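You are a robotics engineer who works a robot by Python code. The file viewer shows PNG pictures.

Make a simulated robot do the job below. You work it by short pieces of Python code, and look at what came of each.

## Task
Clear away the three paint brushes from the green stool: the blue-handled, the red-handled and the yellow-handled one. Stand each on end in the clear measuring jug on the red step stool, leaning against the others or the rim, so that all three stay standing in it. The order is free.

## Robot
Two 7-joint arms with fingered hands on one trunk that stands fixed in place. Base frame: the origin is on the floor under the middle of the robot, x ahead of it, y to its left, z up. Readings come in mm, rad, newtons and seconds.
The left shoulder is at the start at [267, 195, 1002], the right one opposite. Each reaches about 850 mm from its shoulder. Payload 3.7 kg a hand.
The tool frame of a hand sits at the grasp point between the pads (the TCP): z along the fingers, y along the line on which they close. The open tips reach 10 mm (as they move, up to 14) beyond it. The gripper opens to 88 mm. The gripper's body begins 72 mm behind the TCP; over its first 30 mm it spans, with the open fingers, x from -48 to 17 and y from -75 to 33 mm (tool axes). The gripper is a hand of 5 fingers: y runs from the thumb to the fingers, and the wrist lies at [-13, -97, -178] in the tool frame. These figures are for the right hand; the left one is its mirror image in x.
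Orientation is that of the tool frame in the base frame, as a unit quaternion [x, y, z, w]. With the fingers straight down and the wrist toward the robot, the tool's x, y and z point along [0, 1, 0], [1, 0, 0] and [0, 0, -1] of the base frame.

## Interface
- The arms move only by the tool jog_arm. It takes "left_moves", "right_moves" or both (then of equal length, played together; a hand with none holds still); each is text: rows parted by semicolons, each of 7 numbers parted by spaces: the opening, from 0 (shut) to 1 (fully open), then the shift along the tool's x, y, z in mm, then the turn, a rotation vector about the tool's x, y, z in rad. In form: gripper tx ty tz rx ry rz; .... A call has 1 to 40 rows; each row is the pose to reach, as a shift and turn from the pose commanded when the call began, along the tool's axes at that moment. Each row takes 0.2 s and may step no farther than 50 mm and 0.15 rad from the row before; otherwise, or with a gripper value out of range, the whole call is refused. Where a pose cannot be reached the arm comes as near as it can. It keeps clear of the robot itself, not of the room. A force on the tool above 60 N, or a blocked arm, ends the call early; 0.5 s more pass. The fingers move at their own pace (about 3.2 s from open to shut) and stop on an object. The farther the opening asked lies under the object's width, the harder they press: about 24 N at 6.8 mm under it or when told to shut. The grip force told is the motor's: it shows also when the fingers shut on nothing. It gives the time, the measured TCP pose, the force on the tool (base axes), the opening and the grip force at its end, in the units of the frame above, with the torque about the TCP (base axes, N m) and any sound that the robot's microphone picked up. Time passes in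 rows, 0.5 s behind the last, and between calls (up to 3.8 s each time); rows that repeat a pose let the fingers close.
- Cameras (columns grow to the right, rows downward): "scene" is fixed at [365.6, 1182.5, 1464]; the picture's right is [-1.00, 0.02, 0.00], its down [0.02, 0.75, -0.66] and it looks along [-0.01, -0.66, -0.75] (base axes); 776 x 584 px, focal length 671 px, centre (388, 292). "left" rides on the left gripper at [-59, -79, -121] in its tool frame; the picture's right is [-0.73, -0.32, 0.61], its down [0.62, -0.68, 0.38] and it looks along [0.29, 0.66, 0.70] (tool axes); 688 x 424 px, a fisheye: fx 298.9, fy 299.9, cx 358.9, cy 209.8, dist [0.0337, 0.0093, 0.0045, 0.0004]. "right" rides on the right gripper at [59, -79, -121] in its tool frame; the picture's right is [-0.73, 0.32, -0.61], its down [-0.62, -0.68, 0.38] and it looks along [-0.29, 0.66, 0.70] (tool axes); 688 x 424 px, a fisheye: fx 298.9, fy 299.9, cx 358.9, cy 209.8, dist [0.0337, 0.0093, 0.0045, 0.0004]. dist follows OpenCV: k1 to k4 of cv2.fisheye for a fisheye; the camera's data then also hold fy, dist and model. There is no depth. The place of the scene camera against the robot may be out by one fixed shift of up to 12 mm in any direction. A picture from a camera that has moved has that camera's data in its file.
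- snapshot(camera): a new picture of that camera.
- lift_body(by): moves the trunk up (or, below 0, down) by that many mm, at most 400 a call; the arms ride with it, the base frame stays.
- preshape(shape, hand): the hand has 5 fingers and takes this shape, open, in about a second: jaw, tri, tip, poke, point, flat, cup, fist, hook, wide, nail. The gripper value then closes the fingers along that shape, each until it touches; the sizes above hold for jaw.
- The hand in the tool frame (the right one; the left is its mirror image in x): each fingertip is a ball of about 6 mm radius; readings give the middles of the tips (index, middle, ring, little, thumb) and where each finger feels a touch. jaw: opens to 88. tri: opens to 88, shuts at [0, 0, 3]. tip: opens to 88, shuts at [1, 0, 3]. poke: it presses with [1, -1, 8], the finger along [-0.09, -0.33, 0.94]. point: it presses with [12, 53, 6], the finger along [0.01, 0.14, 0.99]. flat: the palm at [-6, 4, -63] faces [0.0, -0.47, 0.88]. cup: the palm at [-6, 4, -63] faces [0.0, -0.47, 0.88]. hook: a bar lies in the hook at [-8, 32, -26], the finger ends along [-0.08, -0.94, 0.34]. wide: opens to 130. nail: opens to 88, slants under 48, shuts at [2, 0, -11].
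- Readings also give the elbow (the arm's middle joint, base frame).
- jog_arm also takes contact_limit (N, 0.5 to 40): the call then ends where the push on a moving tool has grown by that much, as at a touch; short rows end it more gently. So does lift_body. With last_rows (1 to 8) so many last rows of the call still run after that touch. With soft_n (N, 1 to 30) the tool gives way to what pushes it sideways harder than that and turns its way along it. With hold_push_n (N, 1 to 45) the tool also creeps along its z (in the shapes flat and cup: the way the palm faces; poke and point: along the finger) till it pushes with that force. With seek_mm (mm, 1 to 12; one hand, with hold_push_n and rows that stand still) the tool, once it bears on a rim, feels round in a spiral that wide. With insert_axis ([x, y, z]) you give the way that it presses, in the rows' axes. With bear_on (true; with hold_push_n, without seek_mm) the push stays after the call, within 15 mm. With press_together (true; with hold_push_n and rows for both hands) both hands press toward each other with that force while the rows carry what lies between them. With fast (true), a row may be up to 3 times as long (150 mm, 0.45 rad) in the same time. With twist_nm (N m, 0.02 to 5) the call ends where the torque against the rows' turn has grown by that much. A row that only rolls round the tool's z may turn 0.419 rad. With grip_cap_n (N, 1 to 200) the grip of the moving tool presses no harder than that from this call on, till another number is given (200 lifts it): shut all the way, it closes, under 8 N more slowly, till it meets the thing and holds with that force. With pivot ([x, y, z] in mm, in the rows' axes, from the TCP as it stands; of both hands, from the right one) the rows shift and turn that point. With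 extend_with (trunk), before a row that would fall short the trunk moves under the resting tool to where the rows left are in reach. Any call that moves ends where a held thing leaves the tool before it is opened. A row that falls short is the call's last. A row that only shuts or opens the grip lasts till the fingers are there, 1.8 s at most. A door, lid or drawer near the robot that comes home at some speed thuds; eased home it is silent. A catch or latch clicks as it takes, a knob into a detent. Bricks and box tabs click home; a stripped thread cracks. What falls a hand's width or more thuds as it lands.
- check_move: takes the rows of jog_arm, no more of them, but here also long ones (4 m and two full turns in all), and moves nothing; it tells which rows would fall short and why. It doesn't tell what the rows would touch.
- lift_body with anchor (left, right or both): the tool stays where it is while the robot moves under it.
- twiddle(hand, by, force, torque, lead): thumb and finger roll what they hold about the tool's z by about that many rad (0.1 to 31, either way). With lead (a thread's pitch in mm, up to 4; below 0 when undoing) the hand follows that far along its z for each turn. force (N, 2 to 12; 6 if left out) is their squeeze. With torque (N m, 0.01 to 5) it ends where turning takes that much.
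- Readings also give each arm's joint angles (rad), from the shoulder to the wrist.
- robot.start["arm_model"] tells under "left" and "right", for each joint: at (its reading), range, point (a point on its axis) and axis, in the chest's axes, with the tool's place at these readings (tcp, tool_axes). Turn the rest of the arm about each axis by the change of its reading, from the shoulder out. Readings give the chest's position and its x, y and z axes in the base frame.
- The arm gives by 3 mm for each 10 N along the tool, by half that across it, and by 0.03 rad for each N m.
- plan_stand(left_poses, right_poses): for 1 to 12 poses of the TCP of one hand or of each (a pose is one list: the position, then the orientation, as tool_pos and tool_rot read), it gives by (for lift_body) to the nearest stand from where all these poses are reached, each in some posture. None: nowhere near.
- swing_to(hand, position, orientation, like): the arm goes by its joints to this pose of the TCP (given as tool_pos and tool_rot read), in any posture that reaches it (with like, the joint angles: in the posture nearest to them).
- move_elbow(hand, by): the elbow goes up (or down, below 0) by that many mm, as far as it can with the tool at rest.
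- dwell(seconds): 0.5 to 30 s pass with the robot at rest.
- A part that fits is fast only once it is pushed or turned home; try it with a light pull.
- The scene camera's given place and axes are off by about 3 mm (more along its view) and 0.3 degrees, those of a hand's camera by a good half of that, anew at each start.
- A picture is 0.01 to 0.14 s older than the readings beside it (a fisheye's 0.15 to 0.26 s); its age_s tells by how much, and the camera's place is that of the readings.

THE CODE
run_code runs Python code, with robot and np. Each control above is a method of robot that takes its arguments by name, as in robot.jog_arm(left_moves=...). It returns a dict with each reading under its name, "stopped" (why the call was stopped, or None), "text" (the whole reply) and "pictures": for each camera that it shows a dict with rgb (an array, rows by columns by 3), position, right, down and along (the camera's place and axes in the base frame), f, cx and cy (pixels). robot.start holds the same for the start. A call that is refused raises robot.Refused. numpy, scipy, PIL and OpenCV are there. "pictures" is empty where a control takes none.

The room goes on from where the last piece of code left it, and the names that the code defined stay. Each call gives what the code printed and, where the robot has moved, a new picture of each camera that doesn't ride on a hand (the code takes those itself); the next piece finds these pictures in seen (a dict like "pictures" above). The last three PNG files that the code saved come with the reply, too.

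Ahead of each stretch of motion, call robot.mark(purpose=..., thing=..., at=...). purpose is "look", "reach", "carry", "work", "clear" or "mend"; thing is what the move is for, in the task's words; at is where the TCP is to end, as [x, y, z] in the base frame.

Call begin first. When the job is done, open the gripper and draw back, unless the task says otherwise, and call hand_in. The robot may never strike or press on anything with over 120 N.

Request:
begin()

```text
The code runs in /workdir/runs/start0.
time: 0.0
left_tool_pos: [333.1, 450.3, 607.4]
left_tool_rot: [0.707, 0.707, 0.0, 0.0]
left_wrist_force: [0.4, 1.0, -0.5]
left_ft_torque: [-0.04, -0.03, -0.01]
left_gripper_width: 87.8
left_grip_force: 0.0
left_shape: jaw
left_fingertips: [[-5.4, 49.5, 1.6], [9.7, 49.6, 3.6], [23.6, 49.9, 1.4], [35.7, 48.3, -15.9], [0.3, -49.6, 1.3]]
left_joint angles: [-0.925, 0.766, 0.738, 2.196, 0.871, -0.084, 0.14]
left_elbow: [43.0, 442.9, 1023.0]
right_tool_pos: [628.7, -287.3, 630.6]
right_tool_rot: [0.707, 0.707, 0.0, 0.0]
right_wrist_force: [0.2, -0.2, -0.3]
right_ft_torque: [-0.01, 0.01, 0.03]
right_gripper_width: 87.7
right_grip_force: 0.0
right_shape: jaw
right_fingertips: [[5.0, 49.3, 1.2], [-9.5, 49.4, 3.0], [-22.9, 50.2, 0.4], [-36.2, 47.6, -15.9], [-0.2, -49.7, 1.0]]
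right_joint angles: [0.658, 0.604, 0.019, 2.199, 0.426, -1.302, 0.34]
right_elbow: [245.7, -384.0, 728.6]
trunk travel left (down, up): [-34.0, 382.0]
chest position: [254.0, -0.6, 1018.6]
chest axes: [[0.6647, 0.0, -0.7471], [0.0, 1.0, 0.0], [0.7471, 0.0, 0.6647]]
at 0 s; pictures: scene
```

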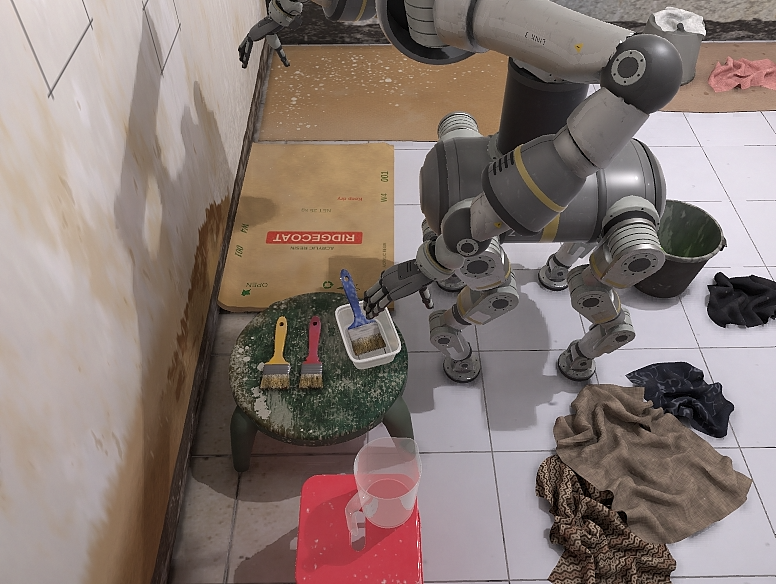

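```python
import numpy as np, cv2, json
from PIL import Image
print(robot.start.keys())
print(robot.start['arm_model'])
def save(p,name,box=None,s=1):
    im=Image.fromarray(p['rgb'])
    if box: im=im.crop(box)
    if s!=1: im=im.resize((int(im.width*s),int(im.height*s)),Image.LANCZOS)
    im.save(name)
r=robot.snapshot(camera='scene'); S0=r['pictures']['scene']
print({k:v for k,v in S0.items() if k!='rgb'})
r=robot.snapshot(camera='left'); L0=r['pictures']['left']
print({k:v for k,v in L0.items() if k!='rgb'})
r=robot.snapshot(camera='right'); R0=r['pictures']['right']
print({k:v for k,v in R0.items() if k!='rgb'})
save(S0,'s0.png',(210,240,460,584),4)
save(L0,'l0.png',None,2)
save(R0,'r0.png',None,2)
```

```text
dict_keys(['stopped', 'text', 'time', 'left_tool_pos', 'left_tool_rot', 'left_wrist_force', 'left_ft_torque', 'left_gripper_width', 'left_grip_force', 'left_shape', 'left_fingertips', 'left_joint angles', 'left_elbow', 'right_tool_pos', 'right_tool_rot', 'right_wrist_force', 'right_ft_torque', 'right_gripper_width', 'right_grip_force', 'right_shape', 'right_fingertips', 'right_joint angles', 'right_elbow', 'trunk travel left (down, up)', 'chest position', 'chest axes', 'pictures', 'arm_model'])
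{'left': {'at': [-0.92502, 0.76655, 0.73862, 2.19493, 0.87092, -0.0843, 0.13875], 'range': [[-1.15192, 2.96706], [-0.40143, 2.56563], [-2.56563, 2.56563], [0.03491, 2.51327], [-2.86234, 2.86234], [-2.00713, 2.00713], [-3.00197, 3.00197]], 'point': [[20.0, 125.0, 0.0], [20.0, 195.0, 0.0], [-37.4, 264.2, -43.3], [-146.9, 440.4, -153.6], [-48.3, 464.6, -169.3], [160.6, 462.1, -168.9], [215.4, 462.1, -173.3]], 'axis': [[0.0, -1.0, 0.0], [0.6018, 0.0, -0.7986], [0.5753, -0.6936, 0.4335], [-0.0044, -0.5327, -0.8463], [-0.9999, 0.0118, -0.0022], [-0.0114, -0.9904, -0.1378], [-0.9967, 0.0001, 0.0812]], 'slides': [False, False, False, False, False, False, False], 'tcp': [357.8, 449.5, -214.7], 'tool_axes': [[0.0001, 1.0, -0.0001], [0.6647, 0.0, 0.7471], [0.7471, -0.0002, -0.6647]]}, 'right': {'at': [0.65869, 0.60458, 0.01937, 2.19911, 0.42534, -1.30271, 0.33982], 'range': [[-1.15192, 2.96706], [-0.40143, 2.56563], [-2.56563, 2.56563], [0.03491, 2.51327], [-2.86234, 2.86234], [-2.00713, 2.00713], [-3.00197, 3.00197]], 'point': [[20.0, -125.0, 0.0], [20.0, -195.0, 0.0], [70.3, -251.8, -65.0], [211.1, -384.7, -197.9], [270.4, -367.2, -115.8], [341.0, -300.1, 69.0], [395.9, -300.1, 64.5]], 'axis': [[0.0, -1.0, 0.0], [-0.7908, 0.0, -0.6121], [0.5036, -0.5685, -0.6506], [-0.3632, -0.8225, 0.4376], [0.3382, 0.3212, 0.8845], [0.0273, -0.9429, 0.332], [0.9967, 0.0001, -0.0817]], 'slides': [False, False, False, False, False, False, False], 'tcp': [538.3, -287.4, 23.1], 'tool_axes': [[-0.0001, 1.0, 0.0002], [0.665, -0.0001, 0.7468], [0.7468, 0.0002, -0.665]]}}
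{'position': array([ 365.6, 1182.5, 1464. ]), 'right': array([-0.9998,  0.0205,  0.    ]), 'down': array([ 0.0154,  0.7489, -0.6625]), 'along': array([-0.0136, -0.6624, -0.749 ]), 'f': 671.2, 'cx': 388.0, 'cy': 292.0, 'age_s': 0.03}
{'position': array([253.1, 390.8, 726.3]), 'right': array([-0.3213, -0.7265, -0.6075]), 'down': array([-0.682 ,  0.6225, -0.3839]), 'along': array([ 0.657 ,  0.291 , -0.6955]), 'f': 298.9, 'cx': 358.9, 'cy': 209.8, 'fy': 299.9, 'dist': array([0.0337, 0.0093, 0.0045, 0.0004]), 'model': 'fisheye', 'age_s': 0.181}
{'position': array([ 552.3, -228. ,  750.6]), 'right': array([ 0.3235, -0.7255,  0.6074]), 'down': array([-0.6816, -0.624 , -0.3823]), 'along': array([ 0.6563, -0.2903, -0.6963]), 'f': 298.9, 'cx': 358.9, 'cy': 209.8, 'fy': 299.9, 'dist': array([0.0337, 0.0093, 0.0045, 0.0004]), 'model': 'fisheye', 'age_s': 0.252}
at 0 s; pictures: s0.png, l0.png, r0.png
```

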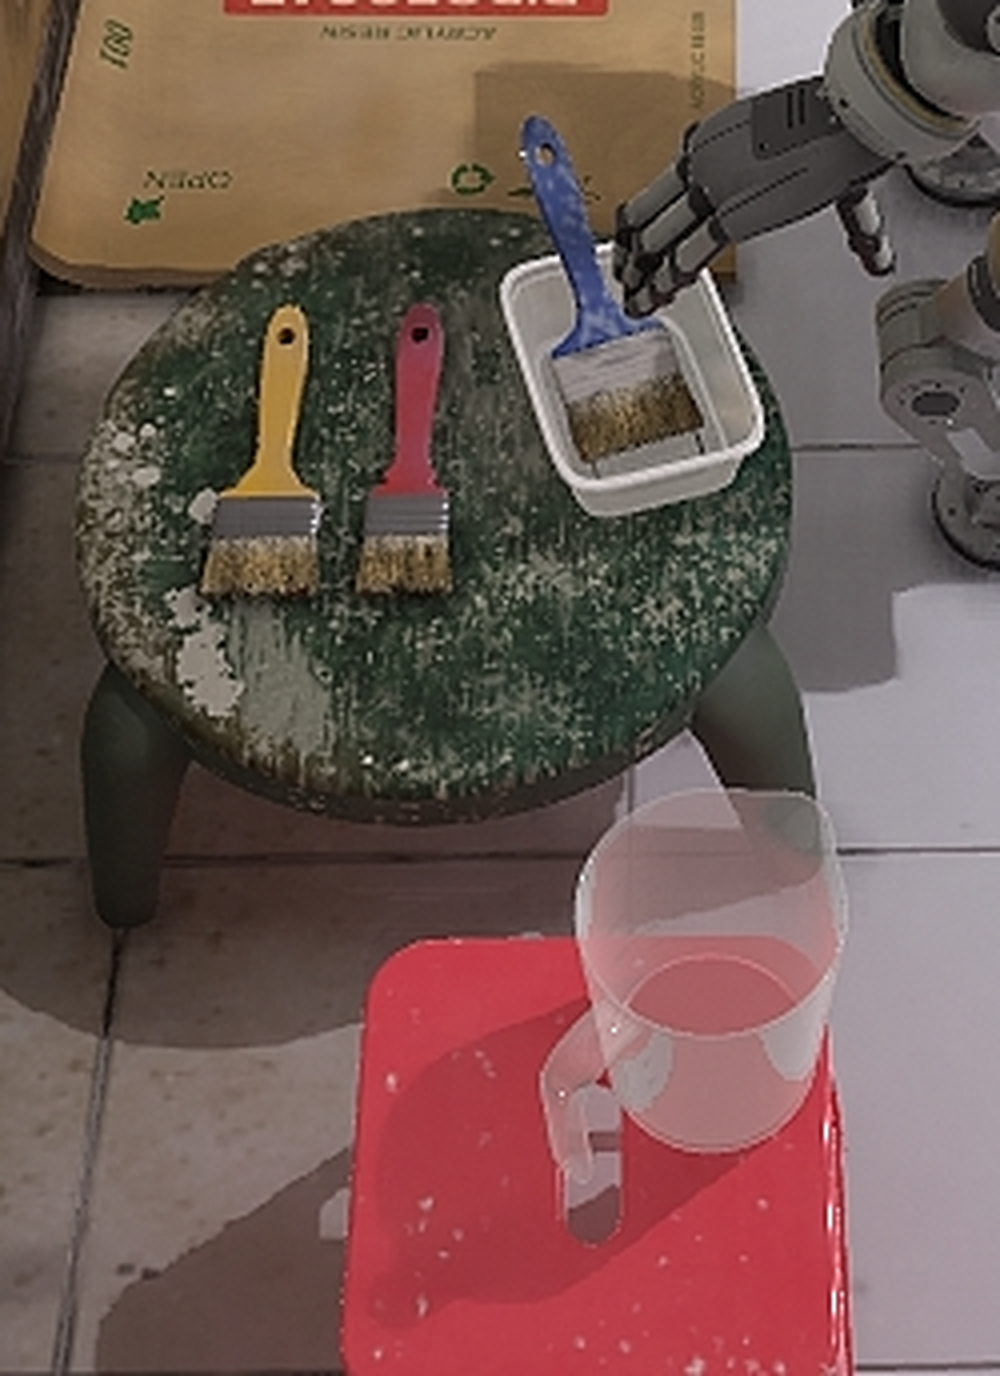

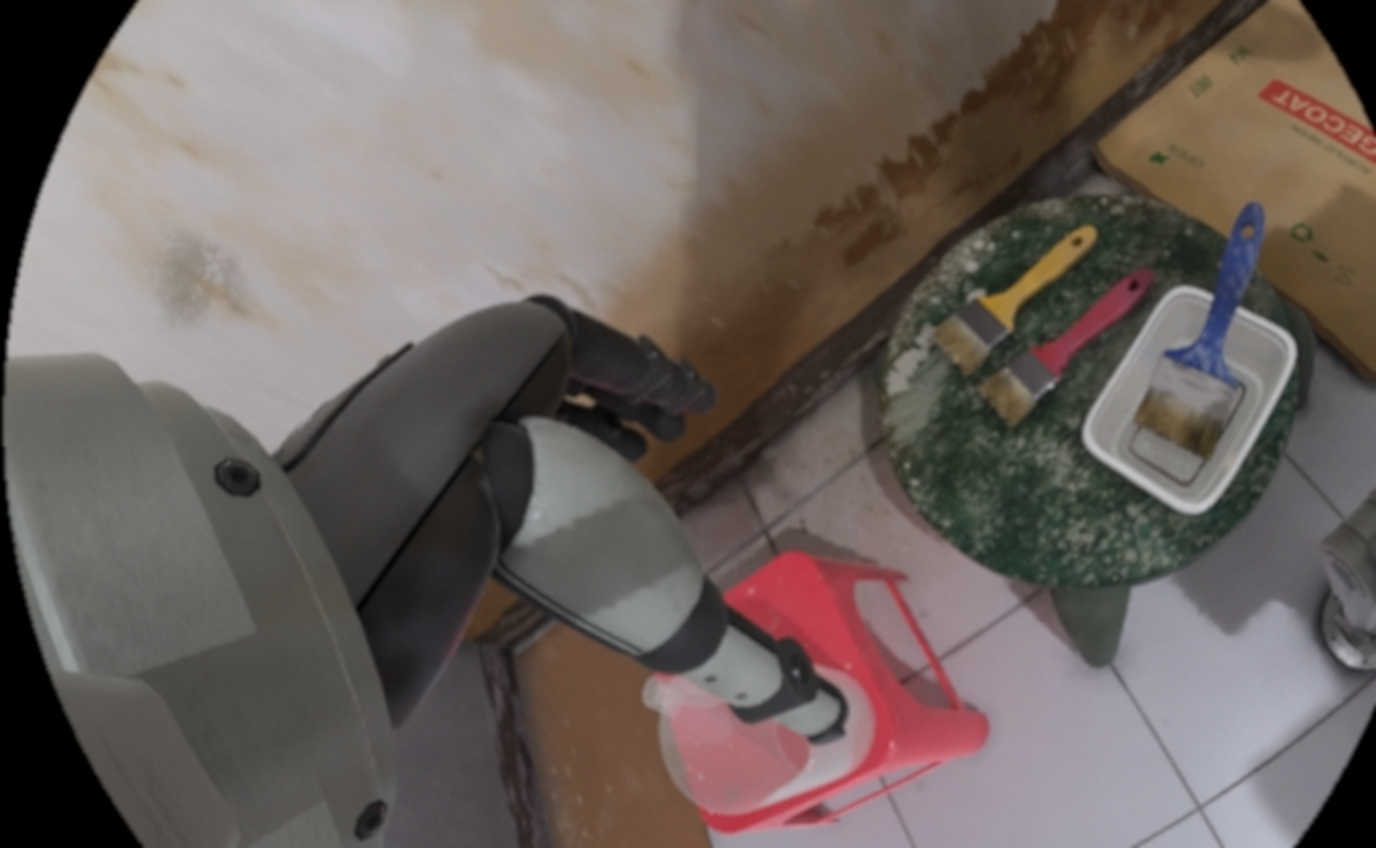

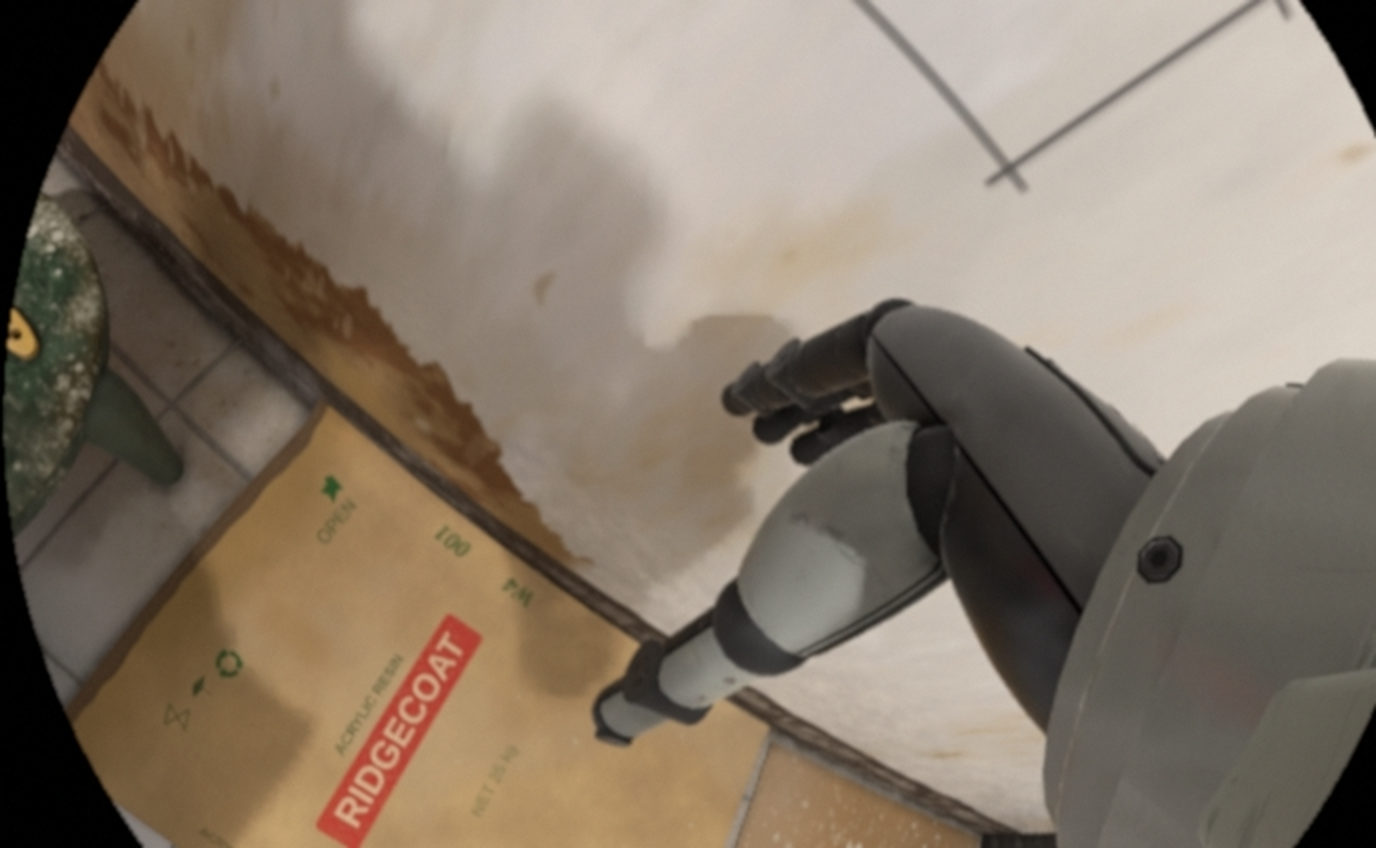

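```python
from PIL import ImageDraw
from scipy.spatial.transform import Rotation as Rot
def ray(p,u,v):
    if p.get('model')=='fisheye':
        K=np.array([[p['f'],0,p['cx']],[0,p['fy'],p['cy']],[0,0,1.]])
        x=(u-p['cx'])/p['f']; y=(v-p['cy'])/p['fy']
        rd=np.hypot(x,y); th=rd; k=p['dist']
        for _ in range(30):
            f=th*(1+k[0]*th**2+k[1]*th**4+k[2]*th**6+k[3]*th**8)-rd
            df=1+3*k[0]*th**2+5*k[1]*th**4+7*k[2]*th**6+9*k[3]*th**8
            th-=f/df
        d=np.array([np.sin(th)*x/max(rd,1e-9),np.sin(th)*y/max(rd,1e-9),np.cos(th)])
    else:
        d=np.array([(u-p['cx'])/p['f'],(v-p['cy'])/p['f'],1.])
    w=d[0]*np.array(p['right'])+d[1]*np.array(p['down'])+d[2]*np.array(p['along'])
    return np.array(p['position'],float),w/np.linalg.norm(w)
def proj(p,X):
    X=np.atleast_2d(X).astype(float)-p['position']
    x=X@p['right'];y=X@p['down'];z=X@p['along']
    if p.get('model')=='fisheye':
        r=np.hypot(x,y);th=np.arctan2(r,z);k=p['dist']
        td=th*(1+k[0]*th**2+k[1]*th**4+k[2]*th**6+k[3]*th**8)
        return np.stack([p['cx']+p['f']*td*x/r,p['cy']+p['fy']*td*y/r],1)
    return np.stack([p['cx']+p['f']*x/z,p['cy']+p['f']*y/z],1)
def tri(*obs):
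    A=np.zeros((3,3));b=np.zeros(3);rs=[]
    for p,u,v in obs:
        o,d=ray(p,u,v);M=np.eye(3)-np.outer(d,d);A+=M;b+=M@o;rs.append((o,M))
    X=np.linalg.solve(A,b)
    return X,[round(float(np.linalg.norm(M@(X-o))),1) for o,M in rs]
def onz(p,u,v,z):
    o,d=ray(p,u,v);return o+d*(z-o[2])/d[2]
def zoom(p,name,box,s,pts=None,lines=None,step=10,gain=1.0,grid=True):
    # pixel coordinate convention: continuous, pixel i spans i..i+1
    a=np.clip(p['rgb'].astype(float)*gain,0,255).astype(np.uint8)
    im=Image.fromarray(a).crop(box);im=im.resize((int(im.width*s),int(im.height*s)),Image.BICUBIC)
    d=ImageDraw.Draw(im)
    if grid:
        for x in range(-(-box[0]//step)*step,box[2],step):
            d.line([((x-box[0])*s,0),((x-box[0])*s,8)],fill='cyan');d.text(((x-box[0])*s+2,8),str(x),fill='cyan')
            for y in range(-(-box[1]//step)*step,box[3],step):
                d.ellipse([(x-box[0])*s-1,(y-box[1])*s-1,(x-box[0])*s+1,(y-box[1])*s+1],fill='cyan')
        for y in range(-(-box[1]//step)*step,box[3],step):
            d.text((2,(y-box[1])*s-5),str(y),fill='cyan')
    if pts is not None:
        for q in proj(p,np.array(pts)):
            x,y=(q[0]-box[0])*s,(q[1]-box[1])*s;d.ellipse([x-3,y-3,x+3,y+3],outline='magenta')
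    if lines is not None:
        for l in lines:
            q=(proj(p,np.array(l))-np.array(box[:2]))*s;d.line([tuple(t) for t in q],fill='lime',width=1)
    im.save(name)
zoom(S0,'a.png',(250,260,410,400),8,gain=1.2)
zoom(L0,'b.png',(455,90,660,265),6,gain=1.3)
```

```text
at 0 s; pictures: a.png, b.png
```

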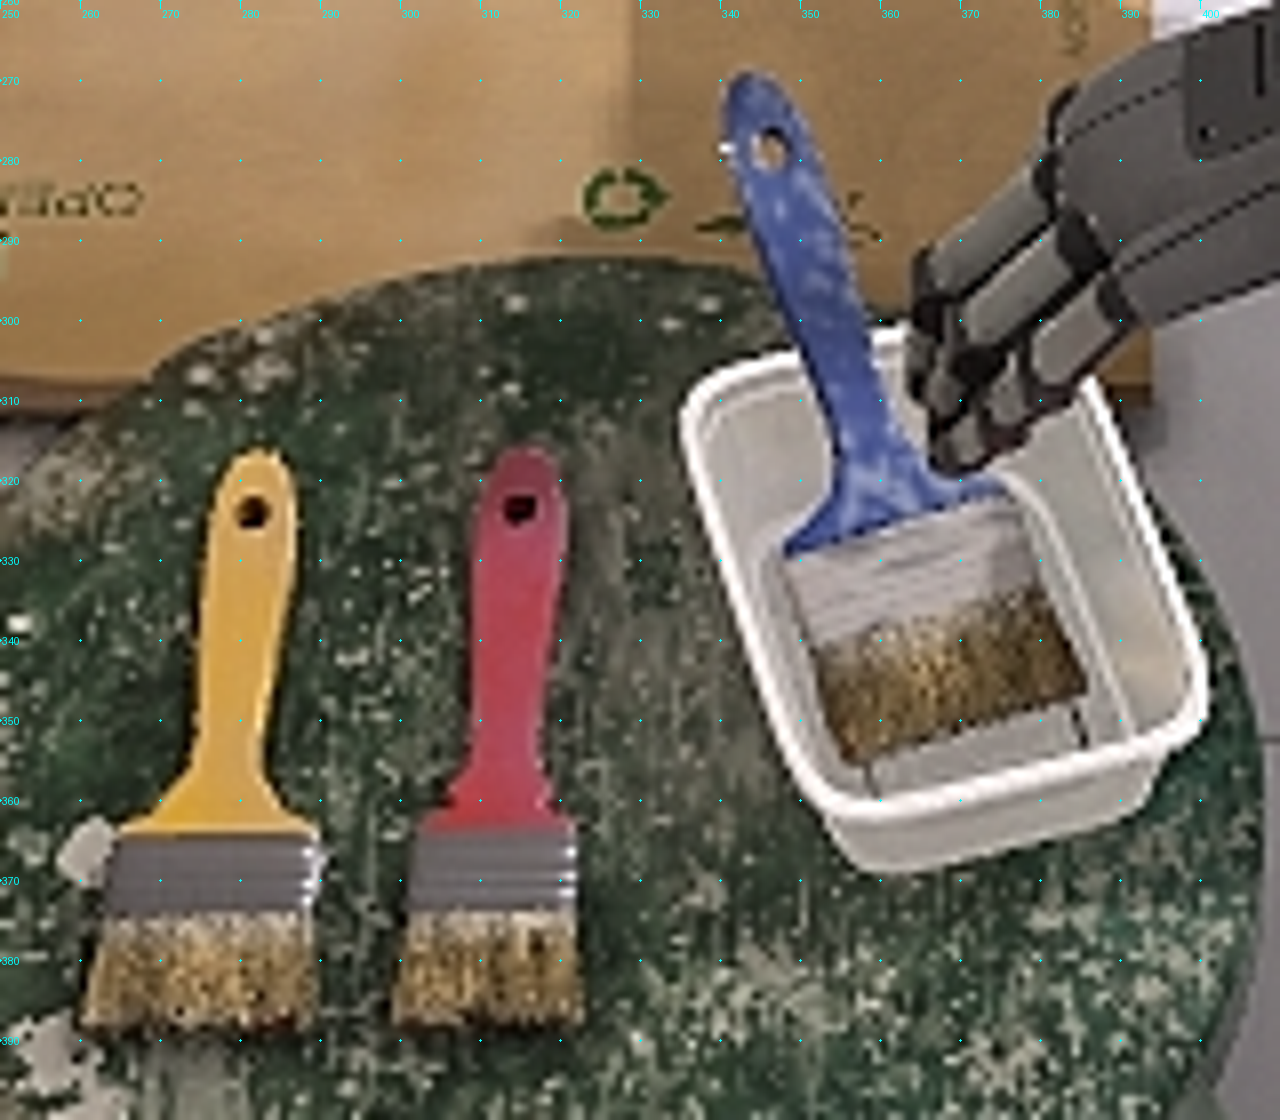

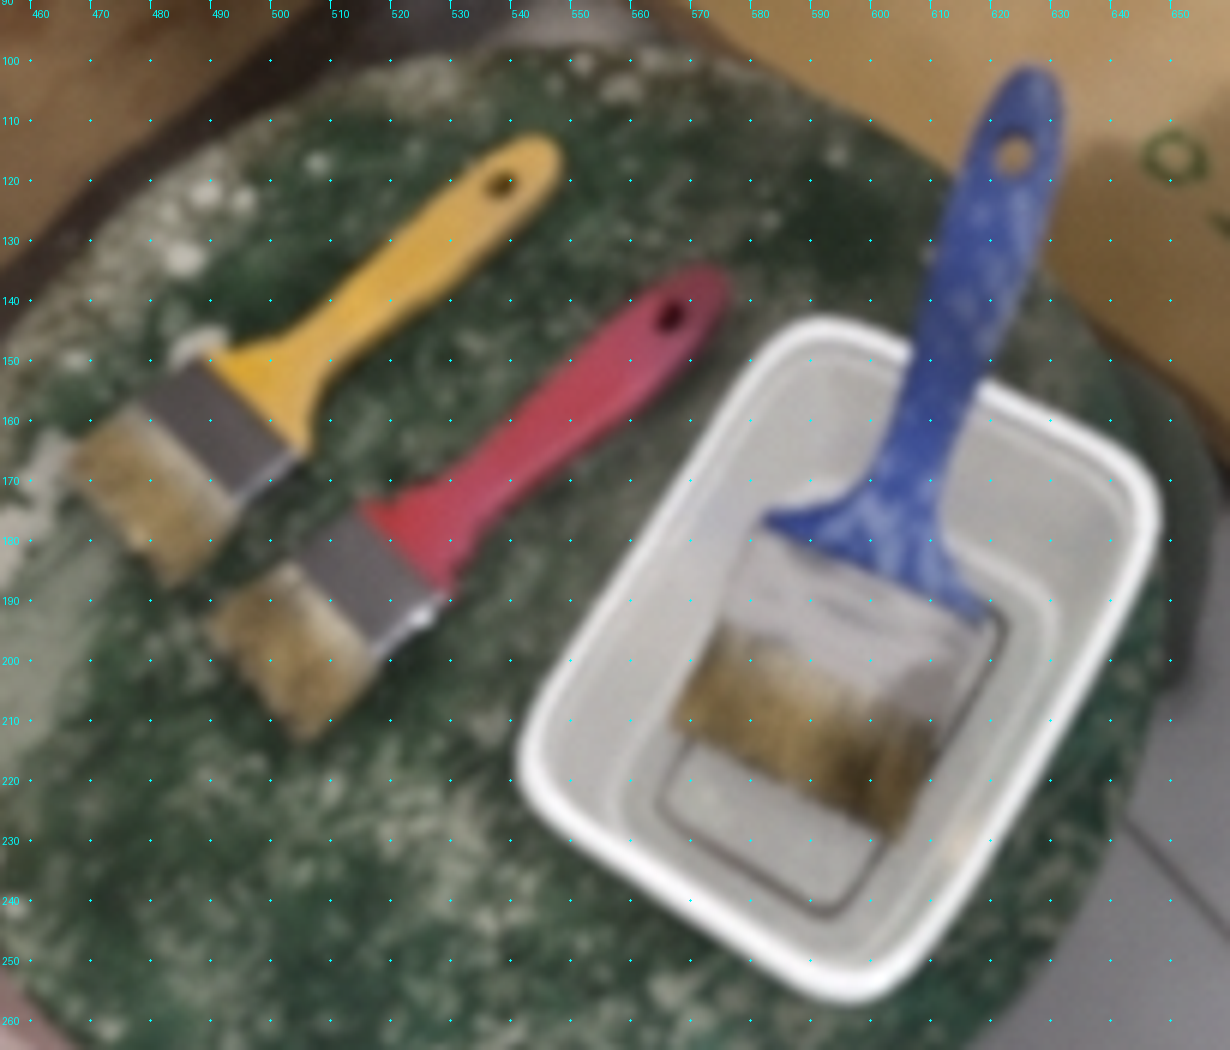

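```python
def zs(x,y): return (S0,250+x/8,260+y/8)
def zl(x,y): return (L0,455+x/6,90+y/6)
pairs={
'y_hole':((253,512),(501,185)),
'y_tip':((262,449),(553,141)),
'y_fer_top_far':((117,836),(203,360)),
'y_fer_top_near':((317,836),(305,456)),
'y_fer_bot_far':((103,915),(137,404)),
'y_fer_bot_near':((314,911),(238,507)),
'y_br_far':((80,1027),(66,462)),
'y_br_near':((320,1025),(175,591)),
'r_hole':((519,508),(671,315)),
'r_tip':((524,445),(720,270)),
'r_fer_top_far':((416,832),(358,508)),
'r_fer_top_near':((575,828),(443,594)),
'r_fer_bot_far':((406,912),(292,561)),
'r_fer_bot_near':((576,907),(376,657)),
'r_br_far':((390,1021),(208,625)),
'r_br_near':((585,1020),(306,745)),
'b_hole':((771,149),(1013,154)),
'b_tip':((745,72),(1035,65)),
'b_fer_top_far':((782,558),(757,523)),
'b_fer_top_near':((1012,492),(985,628)),
'b_br_far':((850,768),(668,722)),
'b_br_near':((1088,692),(895,845)),
'spot1':((515,302),(836,153)),
'spot2':((200,376),(582,62)),
'recyc':((622,198),(1175,158)),
'spot3':((20,623),(318,162)),
}
P={}
for k,(a,b) in pairs.items():
    X,e=tri(zs(*a),zl(*b));P[k]=X;print(k,X.round(1),e)
zoom(S0,'a.png',(285,425,445,584),8,gain=1.2)
zoom(L0,'b.png',(305,260,505,424),6,gain=1.3)
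```

```text
y_hole [600.4 169.3 211.1] [1.9, 1.9]
y_tip [599.9 144.1 210.5] [2.2, 2.2]
y_fer_top_far [628.9 286.7 209.2] [0.7, 0.7]
y_fer_top_near [572.8 286.1 207.6] [1.5, 1.5]
y_fer_bot_far [630.  315.3 212.2] [1.4, 1.4]
y_fer_bot_near [571.1 315.2 212.6] [1.8, 1.8]
y_br_far [634.5 347.5 205.7] [2.3, 2.3]
y_br_near [567.5 348.2 204.2] [1.3, 1.3]
r_hole [521.5 167.5 209.1] [2.2, 2.2]
r_tip [520.8 145.  211.2] [2.0, 2.0]
r_fer_top_far [544.5 285.9 208.4] [1.5, 1.5]
r_fer_top_near [499.7 286.7 211.1] [2.4, 2.4]
r_fer_bot_far [545.5 313.5 208.2] [1.4, 1.4]
r_fer_bot_near [497.8 315.3 212.5] [1.9, 1.9]
r_br_far [548.4 347.7 205.5] [1.8, 1.8]
r_br_near [494.1 348.3 204.7] [1.5, 1.5]
b_hole [442.8 103.3 296.2] [1.7, 1.7]
b_tip [450.   85.5 310.5] [1.6, 1.6]
b_fer_top_far [440.6 210.2 236. ] [1.8, 1.8]
b_fer_top_near [374.  186.1 235.3] [2.2, 2.2]
b_br_far [422.9 262.6 205.5] [3.4, 3.4]
b_br_near [353.1 237.  204.6] [2.6, 2.6]
spot1 [527.4  80.5 203.4] [2.1, 2.1]
spot2 [623.  107.  201.4] [2.1, 2.1]
recyc [ 515.3 -137.    10.4] [1.7, 1.7]
spot3 [668.1 200.8 199.8] [2.0, 2.0]
at 0 s; pictures: a.png, b.png
```

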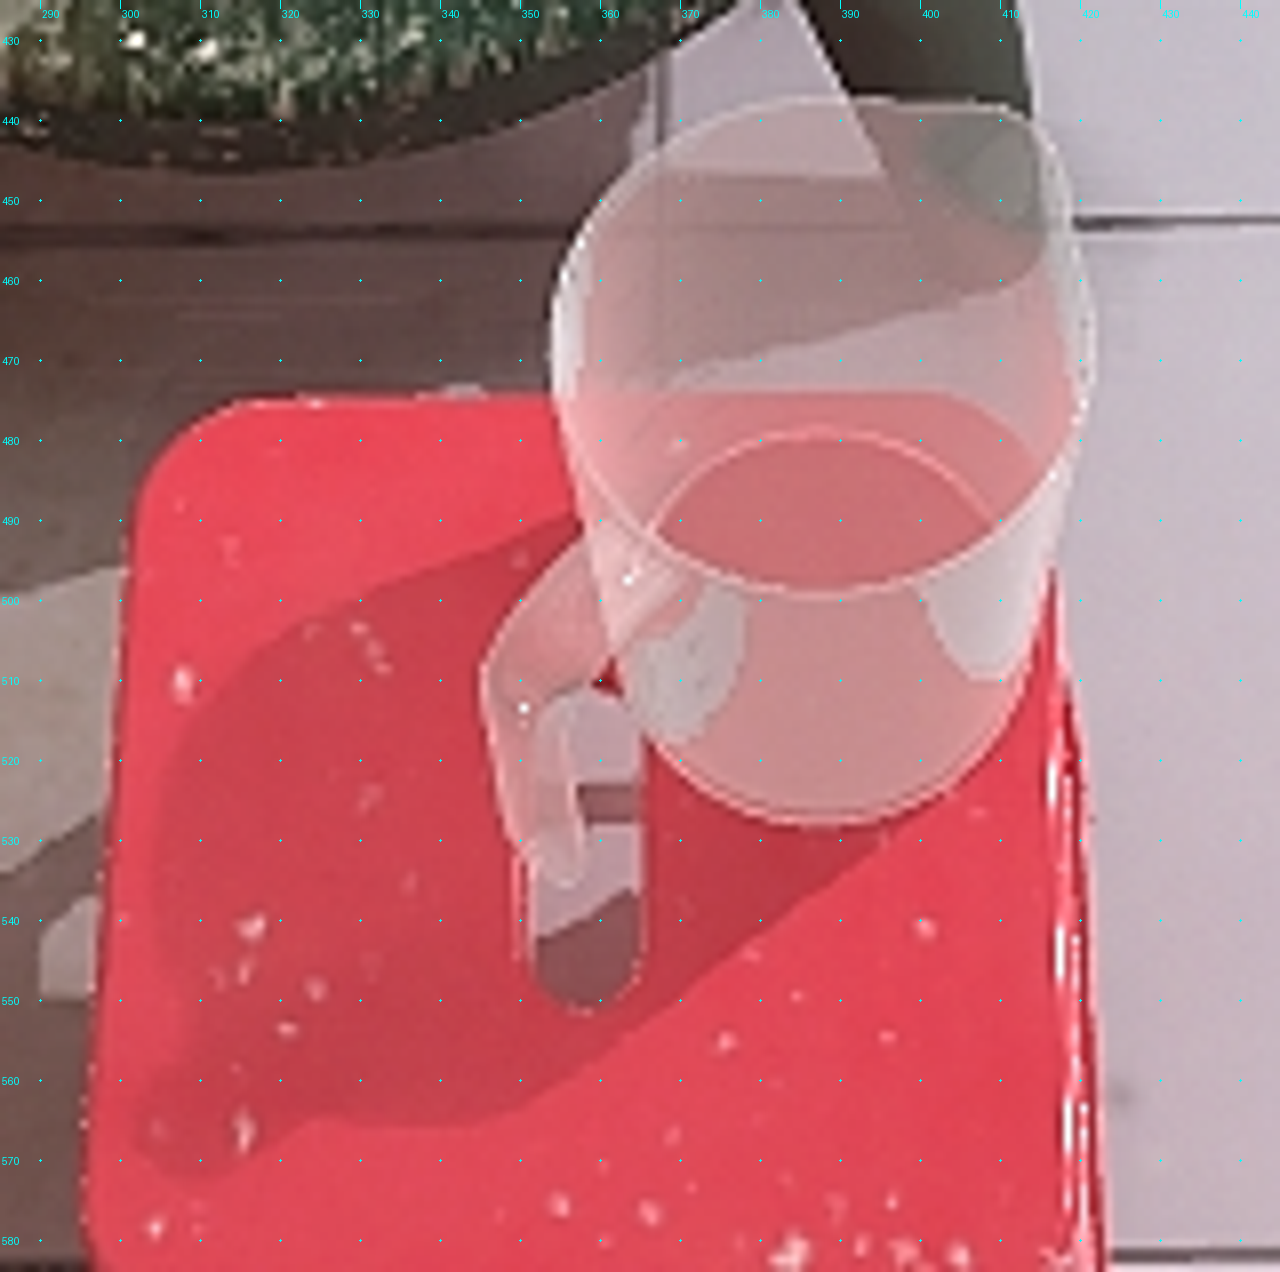

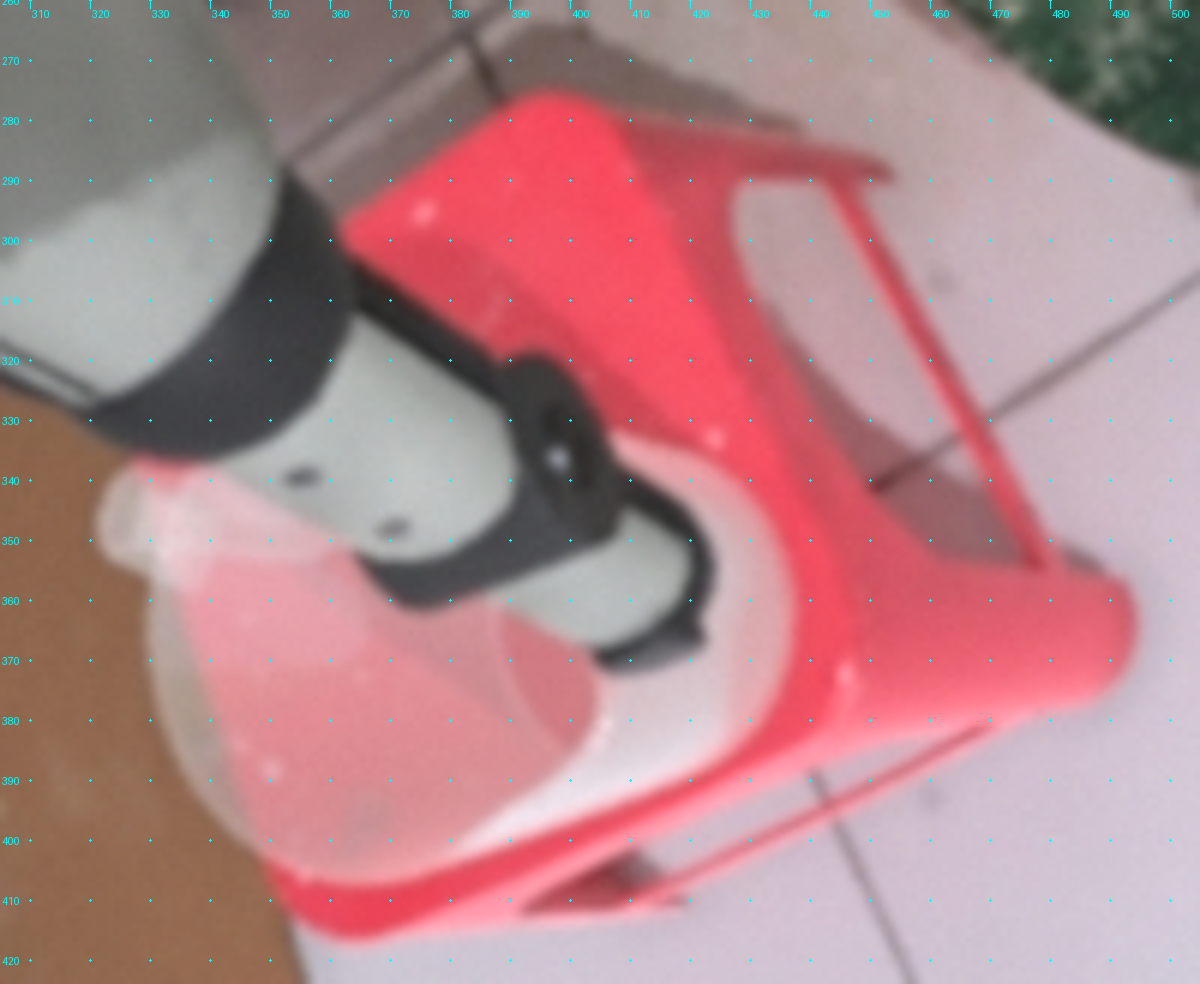

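```python
from scipy.optimize import least_squares
def zs2(x,y): return (S0,285+x/8,425+y/8)
def zl2(x,y): return (L0,305+x/6,260+y/6)
print('spot',tri(zs2(183,683),zl2(424,212)))
print('spot',tri(zs2(680,443),zl2(714,438)))
def fitc(obs,x0):
    def f(x): return [np.linalg.norm(onz(*o,x[2])[:2]-x[:2])-x[3] for o in obs]
    s=least_squares(f,x0);return s.x.round(1),np.round(s.fun,1)
rim=[zs2(*q) for q in [(552,340),(580,240),(660,148),(760,104),(1095,350),(1080,420),(1052,476),(930,572),(820,597),(700,572),(600,478)]]+[zl2(*q) for q in [(146,640),(160,730),(215,820),(300,876),(370,883),(440,865)]]
print(fitc(rim,[360,600,380,55]))
base=[zs2(*q) for q in [(820,428),(700,472),(930,460),(990,520),(820,826),(720,797),(930,792),(1000,720),(655,738)]]+[zl2(*q) for q in [(795,620),(780,540),(730,470),(660,440),(775,700),(720,765),(500,640),(530,710)]]
print(fitc(base,[360,600,230,45]))
# wall
for uv in [(215,310),(190,470),(255,130)]: print(onz(S0,*uv,0))
# stool outline
for uv in [(230,370),(408,360),(325,292),(315,438)]: print(onz(S0,*uv,200))
# tray rim
tr=[((686,420),(812,320)),((1205,700),(865,995)),((830,808),(524,775))]
for a,b in tr: print(tri(zs(*a),zl(*b)))
print(robot.start['text'])
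```

```text
spot (array([508.54759934, 643.91742696, 232.52794213]), [1.7, 1.7])
spot (array([390.27826166, 585.37087574, 232.19791245]), [1.7, 1.7])
(array([354.8, 632.8, 378.4,  59. ]), array([ 0.2, -0.3,  0. ,  0.2,  0.9,  0.3,  0.1, -0.4,  0.5,  0.8, -1.2,
        0.4,  0.5, -0.6, -0.7, -0.9,  0.1]))
(array([356.4, 630.7, 229. ,  49.7]), array([-0.2, -2.4,  0.1, -0.1,  0.6, -1. ,  0.3,  0.6, -2. , -1.1, -0.6,
        1.6,  3.3, -0.7,  1.1,  1. , -0.8]))
[832.4445194  -53.97329432   0.        ]
[817.48361357 438.63338141   0.        ]
[ 814.90476116 -922.95606168    0.        ]
[707.68311328 294.63345305 200.        ]
[300.81202412 275.03452759 200.        ]
[501.01670404  61.39753617 200.        ]
[504.98910175 472.4125592  200.        ]
(array([471.98628055, 154.39843956, 237.28907173]), [5.3, 5.3])
(array([320.23682344, 283.23711956, 260.40046693]), [1.4, 1.4])
(array([424.43735376, 311.63216901, 251.83923394]), [1.2, 1.2])
time: 0.0
left_tool_pos: [333.1, 450.3, 607.4]
left_tool_rot: [0.707, 0.707, 0.0, 0.0]
left_wrist_force: [0.4, 1.0, -0.5]
left_ft_torque: [-0.04, -0.03, -0.01]
left_gripper_width: 87.8
left_grip_force: 0.0
left_shape: jaw
left_fingertips: [[-5.4, 49.5, 1.6], [9.7, 49.6, 3.6], [23.6, 49.9, 1.4], [35.7, 48.3, -15.9], [0.3, -49.6, 1.3]]
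left_joint angles: [-0.925, 0.766, 0.738, 2.196, 0.871, -0.084, 0.14]
left_elbow: [43.0, 442.9, 1023.0]
right_tool_pos: [628.7, -287.3, 630.6]
right_tool_rot: [0.707, 0.707, 0.0, 0.0]
right_wrist_force: [0.2, -0.2, -0.3]
right_ft_torque: [-0.01, 0.01, 0.03]
right_gripper_width: 87.7
right_grip_force: 0.0
right_shape: jaw
right_fingertips: [[5.0, 49.3, 1.2], [-9.5, 49.4, 3.0], [-22.9, 50.2, 0.4], [-36.2, 47.6, -15.9], [-0.2, -49.7, 1.0]]
right_joint angles: [0.658, 0.604, 0.019, 2.199, 0.426, -1.302, 0.34]
right_elbow: [245.7, -384.0, 728.6]
trunk travel left (down, up): [-34.0, 382.0]
chest position: [254.0, -0.6, 1018.6]
chest axes: [[0.6647, 0.0, -0.7471], [0.0, 1.0, 0.0], [0.7471, 0.0, 0.6647]]
at 0 s; pictures: none, as the robot has not moved
```

```python
AM=robot.start['arm_model']['left']
q0=np.array(AM['at']);rng=np.array(AM['range']);PT=np.array(AM['point']);AX=np.array(AM['axis']);AX/=np.linalg.norm(AX,axis=1)[:,None]
TCP0=np.array(AM['tcp']);TA0=np.array(AM['tool_axes']).T
st=robot.start
def chest(r): return np.array(r['chest position'],float),np.array(r['chest axes']).T
def fk(q,ch):
    R=np.eye(3);t=np.zeros(3);pts=[]
    for i in range(7):
        pts.append(R@PT[i]+t)
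        Ri=Rot.from_rotvec(AX[i]*(q[i]-q0[i])).as_matrix()
        t=R@(PT[i]-Ri@PT[i])+t;R=R@Ri
    c,C=ch
    return c+C@(R@TCP0+t),C@R@TA0,np.array([c+C@p for p in pts])
print(fk(q0,chest(st)))
def ik(p,R,qi,ch,w=1.0):
    def f(q):
        a,B,_=fk(q,ch);return np.r_[a-p,200*Rot.from_matrix(B@R.T).as_rotvec(),w*(q-qi)]
    s=least_squares(f,np.clip(qi,rng[:,0]+1e-3,rng[:,1]-1e-3),bounds=(rng[:,0],rng[:,1]))
    return s.x,np.linalg.norm(s.fun[:6])
def unit(v): v=np.array(v,float);return v/np.linalg.norm(v)
def Rgrip(b,y,a):
    # b: brush axis toward bristles, y: closing line, a: tilt (deg) of fingers toward the bristles
    b=unit(b);y=unit(np.array(y)-np.dot(y,b)*b);n=np.cross(b,y);a=np.radians(a)
    x=b*np.cos(a)-n*np.sin(a);z=b*np.sin(a)+n*np.cos(a)
    return np.stack([x,y,z],1)
def Rplace(az,lean,a):
    az=np.radians(az);h=np.array([np.cos(az),np.sin(az),0]);y=np.array([-np.sin(az),np.cos(az),0]);l=np.radians(lean)
    b=-np.cos(l)*np.array([0,0,1.])-np.sin(l)*h
    return Rgrip(b,y,a)
def pose(p,R): return [float(v) for v in np.r_[p,Rot.from_matrix(R).as_quat()]]
bb=unit((P['b_br_far']+P['b_br_near'])/2-P['b_tip']);by=unit(np.cross(bb,[0,0,1]));print(bb,by)
for a in (0,10,20,30):
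    print(a,'blue',robot.plan_stand(left_poses=[pose(P['b_hole'],Rgrip(bb,by,a))])['text'])
    print(a,'red',robot.plan_stand(left_poses=[pose([521,170,209],Rgrip([0,1,0],[1,0,0],a))])['text'])
    print(a,'yel',robot.plan_stand(left_poses=[pose([600,170,209],Rgrip([0,1,0],[1,0,0],a))])['text'])
for az in (-20,0,20,40,60):
    print(az,robot.plan_stand(left_poses=[pose([355+40*np.cos(np.radians(az)),632+40*np.sin(np.radians(az)),410],Rplace(az,10,15))])['text'])
```

```text
(array([331.42729, 448.9    , 608.57653]), array([[-8.24000000e-06,  9.99984500e-01,  2.32248709e-17],
       [ 1.00000000e+00,  0.00000000e+00, -2.00000000e-04],
       [-1.41180000e-04, -2.32248709e-17, -9.99984500e-01]]), array([[ 267.294  ,  124.4    , 1003.658  ],
       [ 267.294  ,  194.4    , 1003.658  ],
       [ 196.79079,  263.6    , 1017.76003],
       [  41.60101,  439.8    , 1026.25107],
       [  95.41096,  464.     ,  942.15122],
       [ 234.56563,  461.5    ,  786.34791],
       [ 267.70395,  461.5    ,  742.48215]]))
[-0.30244382  0.80213569 -0.51488452] [ 0.93569759  0.3528031  -0.        ]
0 blue by: None
0 red by: None
0 yel by: None
10 blue by: None
10 red by: None
10 yel by: None
20 blue by: None
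20 red by: None
20 yel by: None
30 blue by: None
30 red by: None
30 yel by: None
-20 by: None
0 by: None
20 by: 0.0
40 by: 0.0
60 by: 0.0
at 0 s; pictures: scene
```

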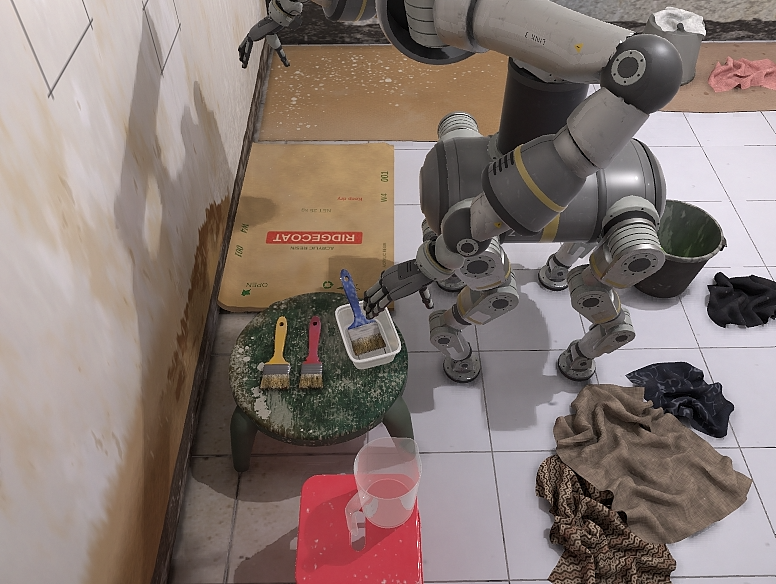

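```python
cur={'p':np.array(st['left_tool_pos'],float),'R':Rot.from_quat(st['left_tool_rot']).as_matrix()}
def rows(poses,base=None):
    b=base or cur;out=[]
    for g,p,R in poses:
        t=b['R'].T@(np.array(p)-b['p']);rv=Rot.from_matrix(b['R'].T@R).as_rotvec()
        out.append('%.4f %.2f %.2f %.2f %.5f %.5f %.5f'%(g,*t,*rv))
    return '; '.join(out)
for nm,p,R in [('blue',P['b_hole'],Rgrip(bb,by,30)),('blue',P['b_hole'],Rgrip(bb,by,10)),('red',[521,170,209],Rgrip([0,1,0],[1,0,0],0)),('yel',[600,170,209],Rgrip([0,1,0],[1,0,0],0)),('yel',[600,250,209],Rgrip([0,1,0],[1,0,0],0))]:
    print(nm,ik(np.array(p),R,np.array([0.3,0.3,0.3,1,0,0,0]),chest(st)))
    print(robot.check_move(left_moves=rows([(1,p,R)]))['text'])
```

```text
blue (array([ 0.37419947, -0.10336157, -0.20630717,  1.2928911 ,  2.00904898,
        0.48002061, -1.74867791]), np.float64(0.06840292239571695))
left hand would fall short: row 1 (row 1: the arm would meet the robot's body; short by 226.0 mm and 0.157 rad; no clear posture reaches the last pose from here; it does with the tool turned by [-0.087, 0.244, 0.0] rad about the base axes; with extend_with the robot looks for a place from which the rows are in reach)
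left fingertips at the last pose, as now bent (base frame): [[489.0, 115.0, 294.0], [485.0, 128.0, 293.0], [480.0, 142.0, 296.0], [473.0, 153.0, 311.0], [394.0, 85.0, 295.0]]
blue (array([ 0.34121522, -0.11430257, -0.0091809 ,  1.2653384 ,  0.20645973,
       -0.03993946,  0.19452187]), np.float64(0.0021521936095964564))
left hand would fall short: row 1 (row 1: the arm would meet the robot's body; short by 203.0 mm and 0.227 rad; no clear posture reaches the last pose from here; it does with the tool turned by [-0.175, 0.454, -0.192] rad about the base axes; with extend_with the robot looks for a place from which the rows are in reach)
left fingertips at the last pose, as now bent (base frame): [[489.0, 115.0, 296.0], [485.0, 127.0, 290.0], [480.0, 140.0, 288.0], [472.0, 156.0, 298.0], [395.0, 84.0, 295.0]]
red (array([ 0.86929971, -0.0335267 ,  0.06413075,  0.4660265 , -0.06371965,
        0.15519506, -0.00865531]), np.float64(0.02013747937699724))
left hand would fall short: row 1 (row 1: the arm would meet the robot's body; short by 116.0 mm and 0.0 rad; another posture of the arm reaches the last pose; with extend_with the robot looks for a place from which the rows are in reach)
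left fingertips at the last pose, as now bent (base frame): [[568.0, 164.0, 207.0], [569.0, 178.0, 206.0], [569.0, 192.0, 209.0], [567.0, 205.0, 225.0], [469.0, 169.0, 208.0]]
yel (array([ 1.12293188, -0.03343841,  0.16079066,  0.18788812, -0.12641498,
        0.17070696, -0.03876003]), np.float64(17.56112861756311))
left hand would fall short: row 1 (row 1: the arm is stretched; short by 20.0 mm and 0.0 rad; no clear posture reaches the last pose from here; with extend_with the robot looks for a place from which the rows are in reach)
left fingertips at the last pose, as now bent (base frame): [[647.0, 164.0, 207.0], [648.0, 178.0, 206.0], [648.0, 192.0, 209.0], [646.0, 205.0, 225.0], [548.0, 169.0, 208.0]]
yel (array([ 1.12329845,  0.11513338, -0.18058017,  0.18779714, -0.16265925,
        0.18067486,  0.36655003]), np.float64(20.709969821513525))
left hand would fall short: row 1 (row 1: the arm is stretched; short by 23.0 mm and 0.0 rad; no clear posture reaches the last pose from here; with extend_with the robot looks for a place from which the rows are in reach)
left fingertips at the last pose, as now bent (base frame): [[647.0, 244.0, 207.0], [648.0, 258.0, 206.0], [648.0, 272.0, 209.0], [646.0, 285.0, 225.0], [548.0, 249.0, 208.0]]
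at 0 s; pictures: scene
```

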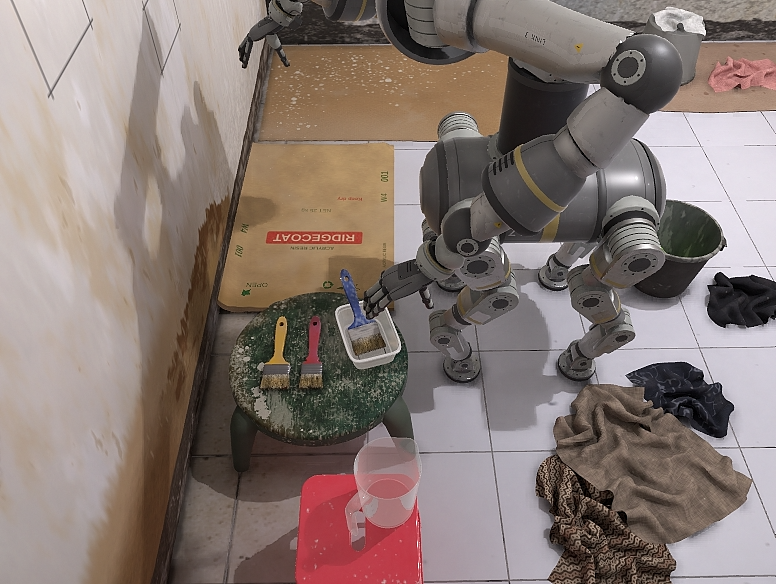

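```python
import time
t=time.time()
def rollb(R,b,deg): return Rot.from_rotvec(unit(b)*np.radians(deg)).as_matrix()@R
for nm,p,b,y in [('blue',P['b_hole'],bb,by),('red',[521,170,209],[0,1,0],[1,0,0]),('yel',[600,170,209],[0,1,0],[1,0,0])]:
    for sgn in (1,-1):
        for a in (-15,0,15,30):
            o=[]
            for roll in (-10,0,10,20,30):
                if sgn==1: R=Rgrip(b,y,a)
                else: R=Rgrip(-np.array(b),-np.array(y),-a)
                R=rollb(R,b,roll*sgn)
                o.append(robot.plan_stand(left_poses=[pose(p,R)])['by'])
            print(nm,sgn,a,o,round(time.time()-t,1))
            if time.time()-t>100: break
```

```text
blue 1 -15 [None, None, None, 0.0, 0.0] 0.6
blue 1 0 [None, None, None, None, 0.0] 1.2
blue 1 15 [None, None, None, None, 0.0] 1.9
blue 1 30 [None, None, None, None, None] 2.5
blue -1 -15 [None, None, 0.0, 0.0, 0.0] 3.1
blue -1 0 [None, 0.0, 0.0, 0.0, 0.0] 3.7
blue -1 15 [None, 0.0, 0.0, 0.0, 0.0] 4.4
blue -1 30 [None, 0.0, 0.0, 0.0, 0.0] 5.1
red 1 -15 [None, None, None, None, None] 5.7
red 1 0 [None, None, None, None, None] 6.3
red 1 15 [None, None, None, None, None] 7.0
red 1 30 [None, None, None, None, None] 7.6
red -1 -15 [None, None, None, None, None] 8.2
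red -1 0 [None, None, None, None, None] 8.8
red -1 15 [None, None, None, None, None] 9.4
red -1 30 [None, None, None, None, None] 10.0
yel 1 -15 [None, None, None, None, None] 10.6
yel 1 0 [None, None, None, None, None] 11.2
yel 1 15 [None, None, None, None, None] 12.0
yel 1 30 [None, None, None, None, None] 12.5
yel -1 -15 [None, None, None, None, None] 13.1
yel -1 0 [None, None, None, None, None] 13.7
yel -1 15 [None, None, None, None, None] 14.3
yel -1 30 [None, None, None, None, None] 14.9
at 0 s; pictures: scene
```

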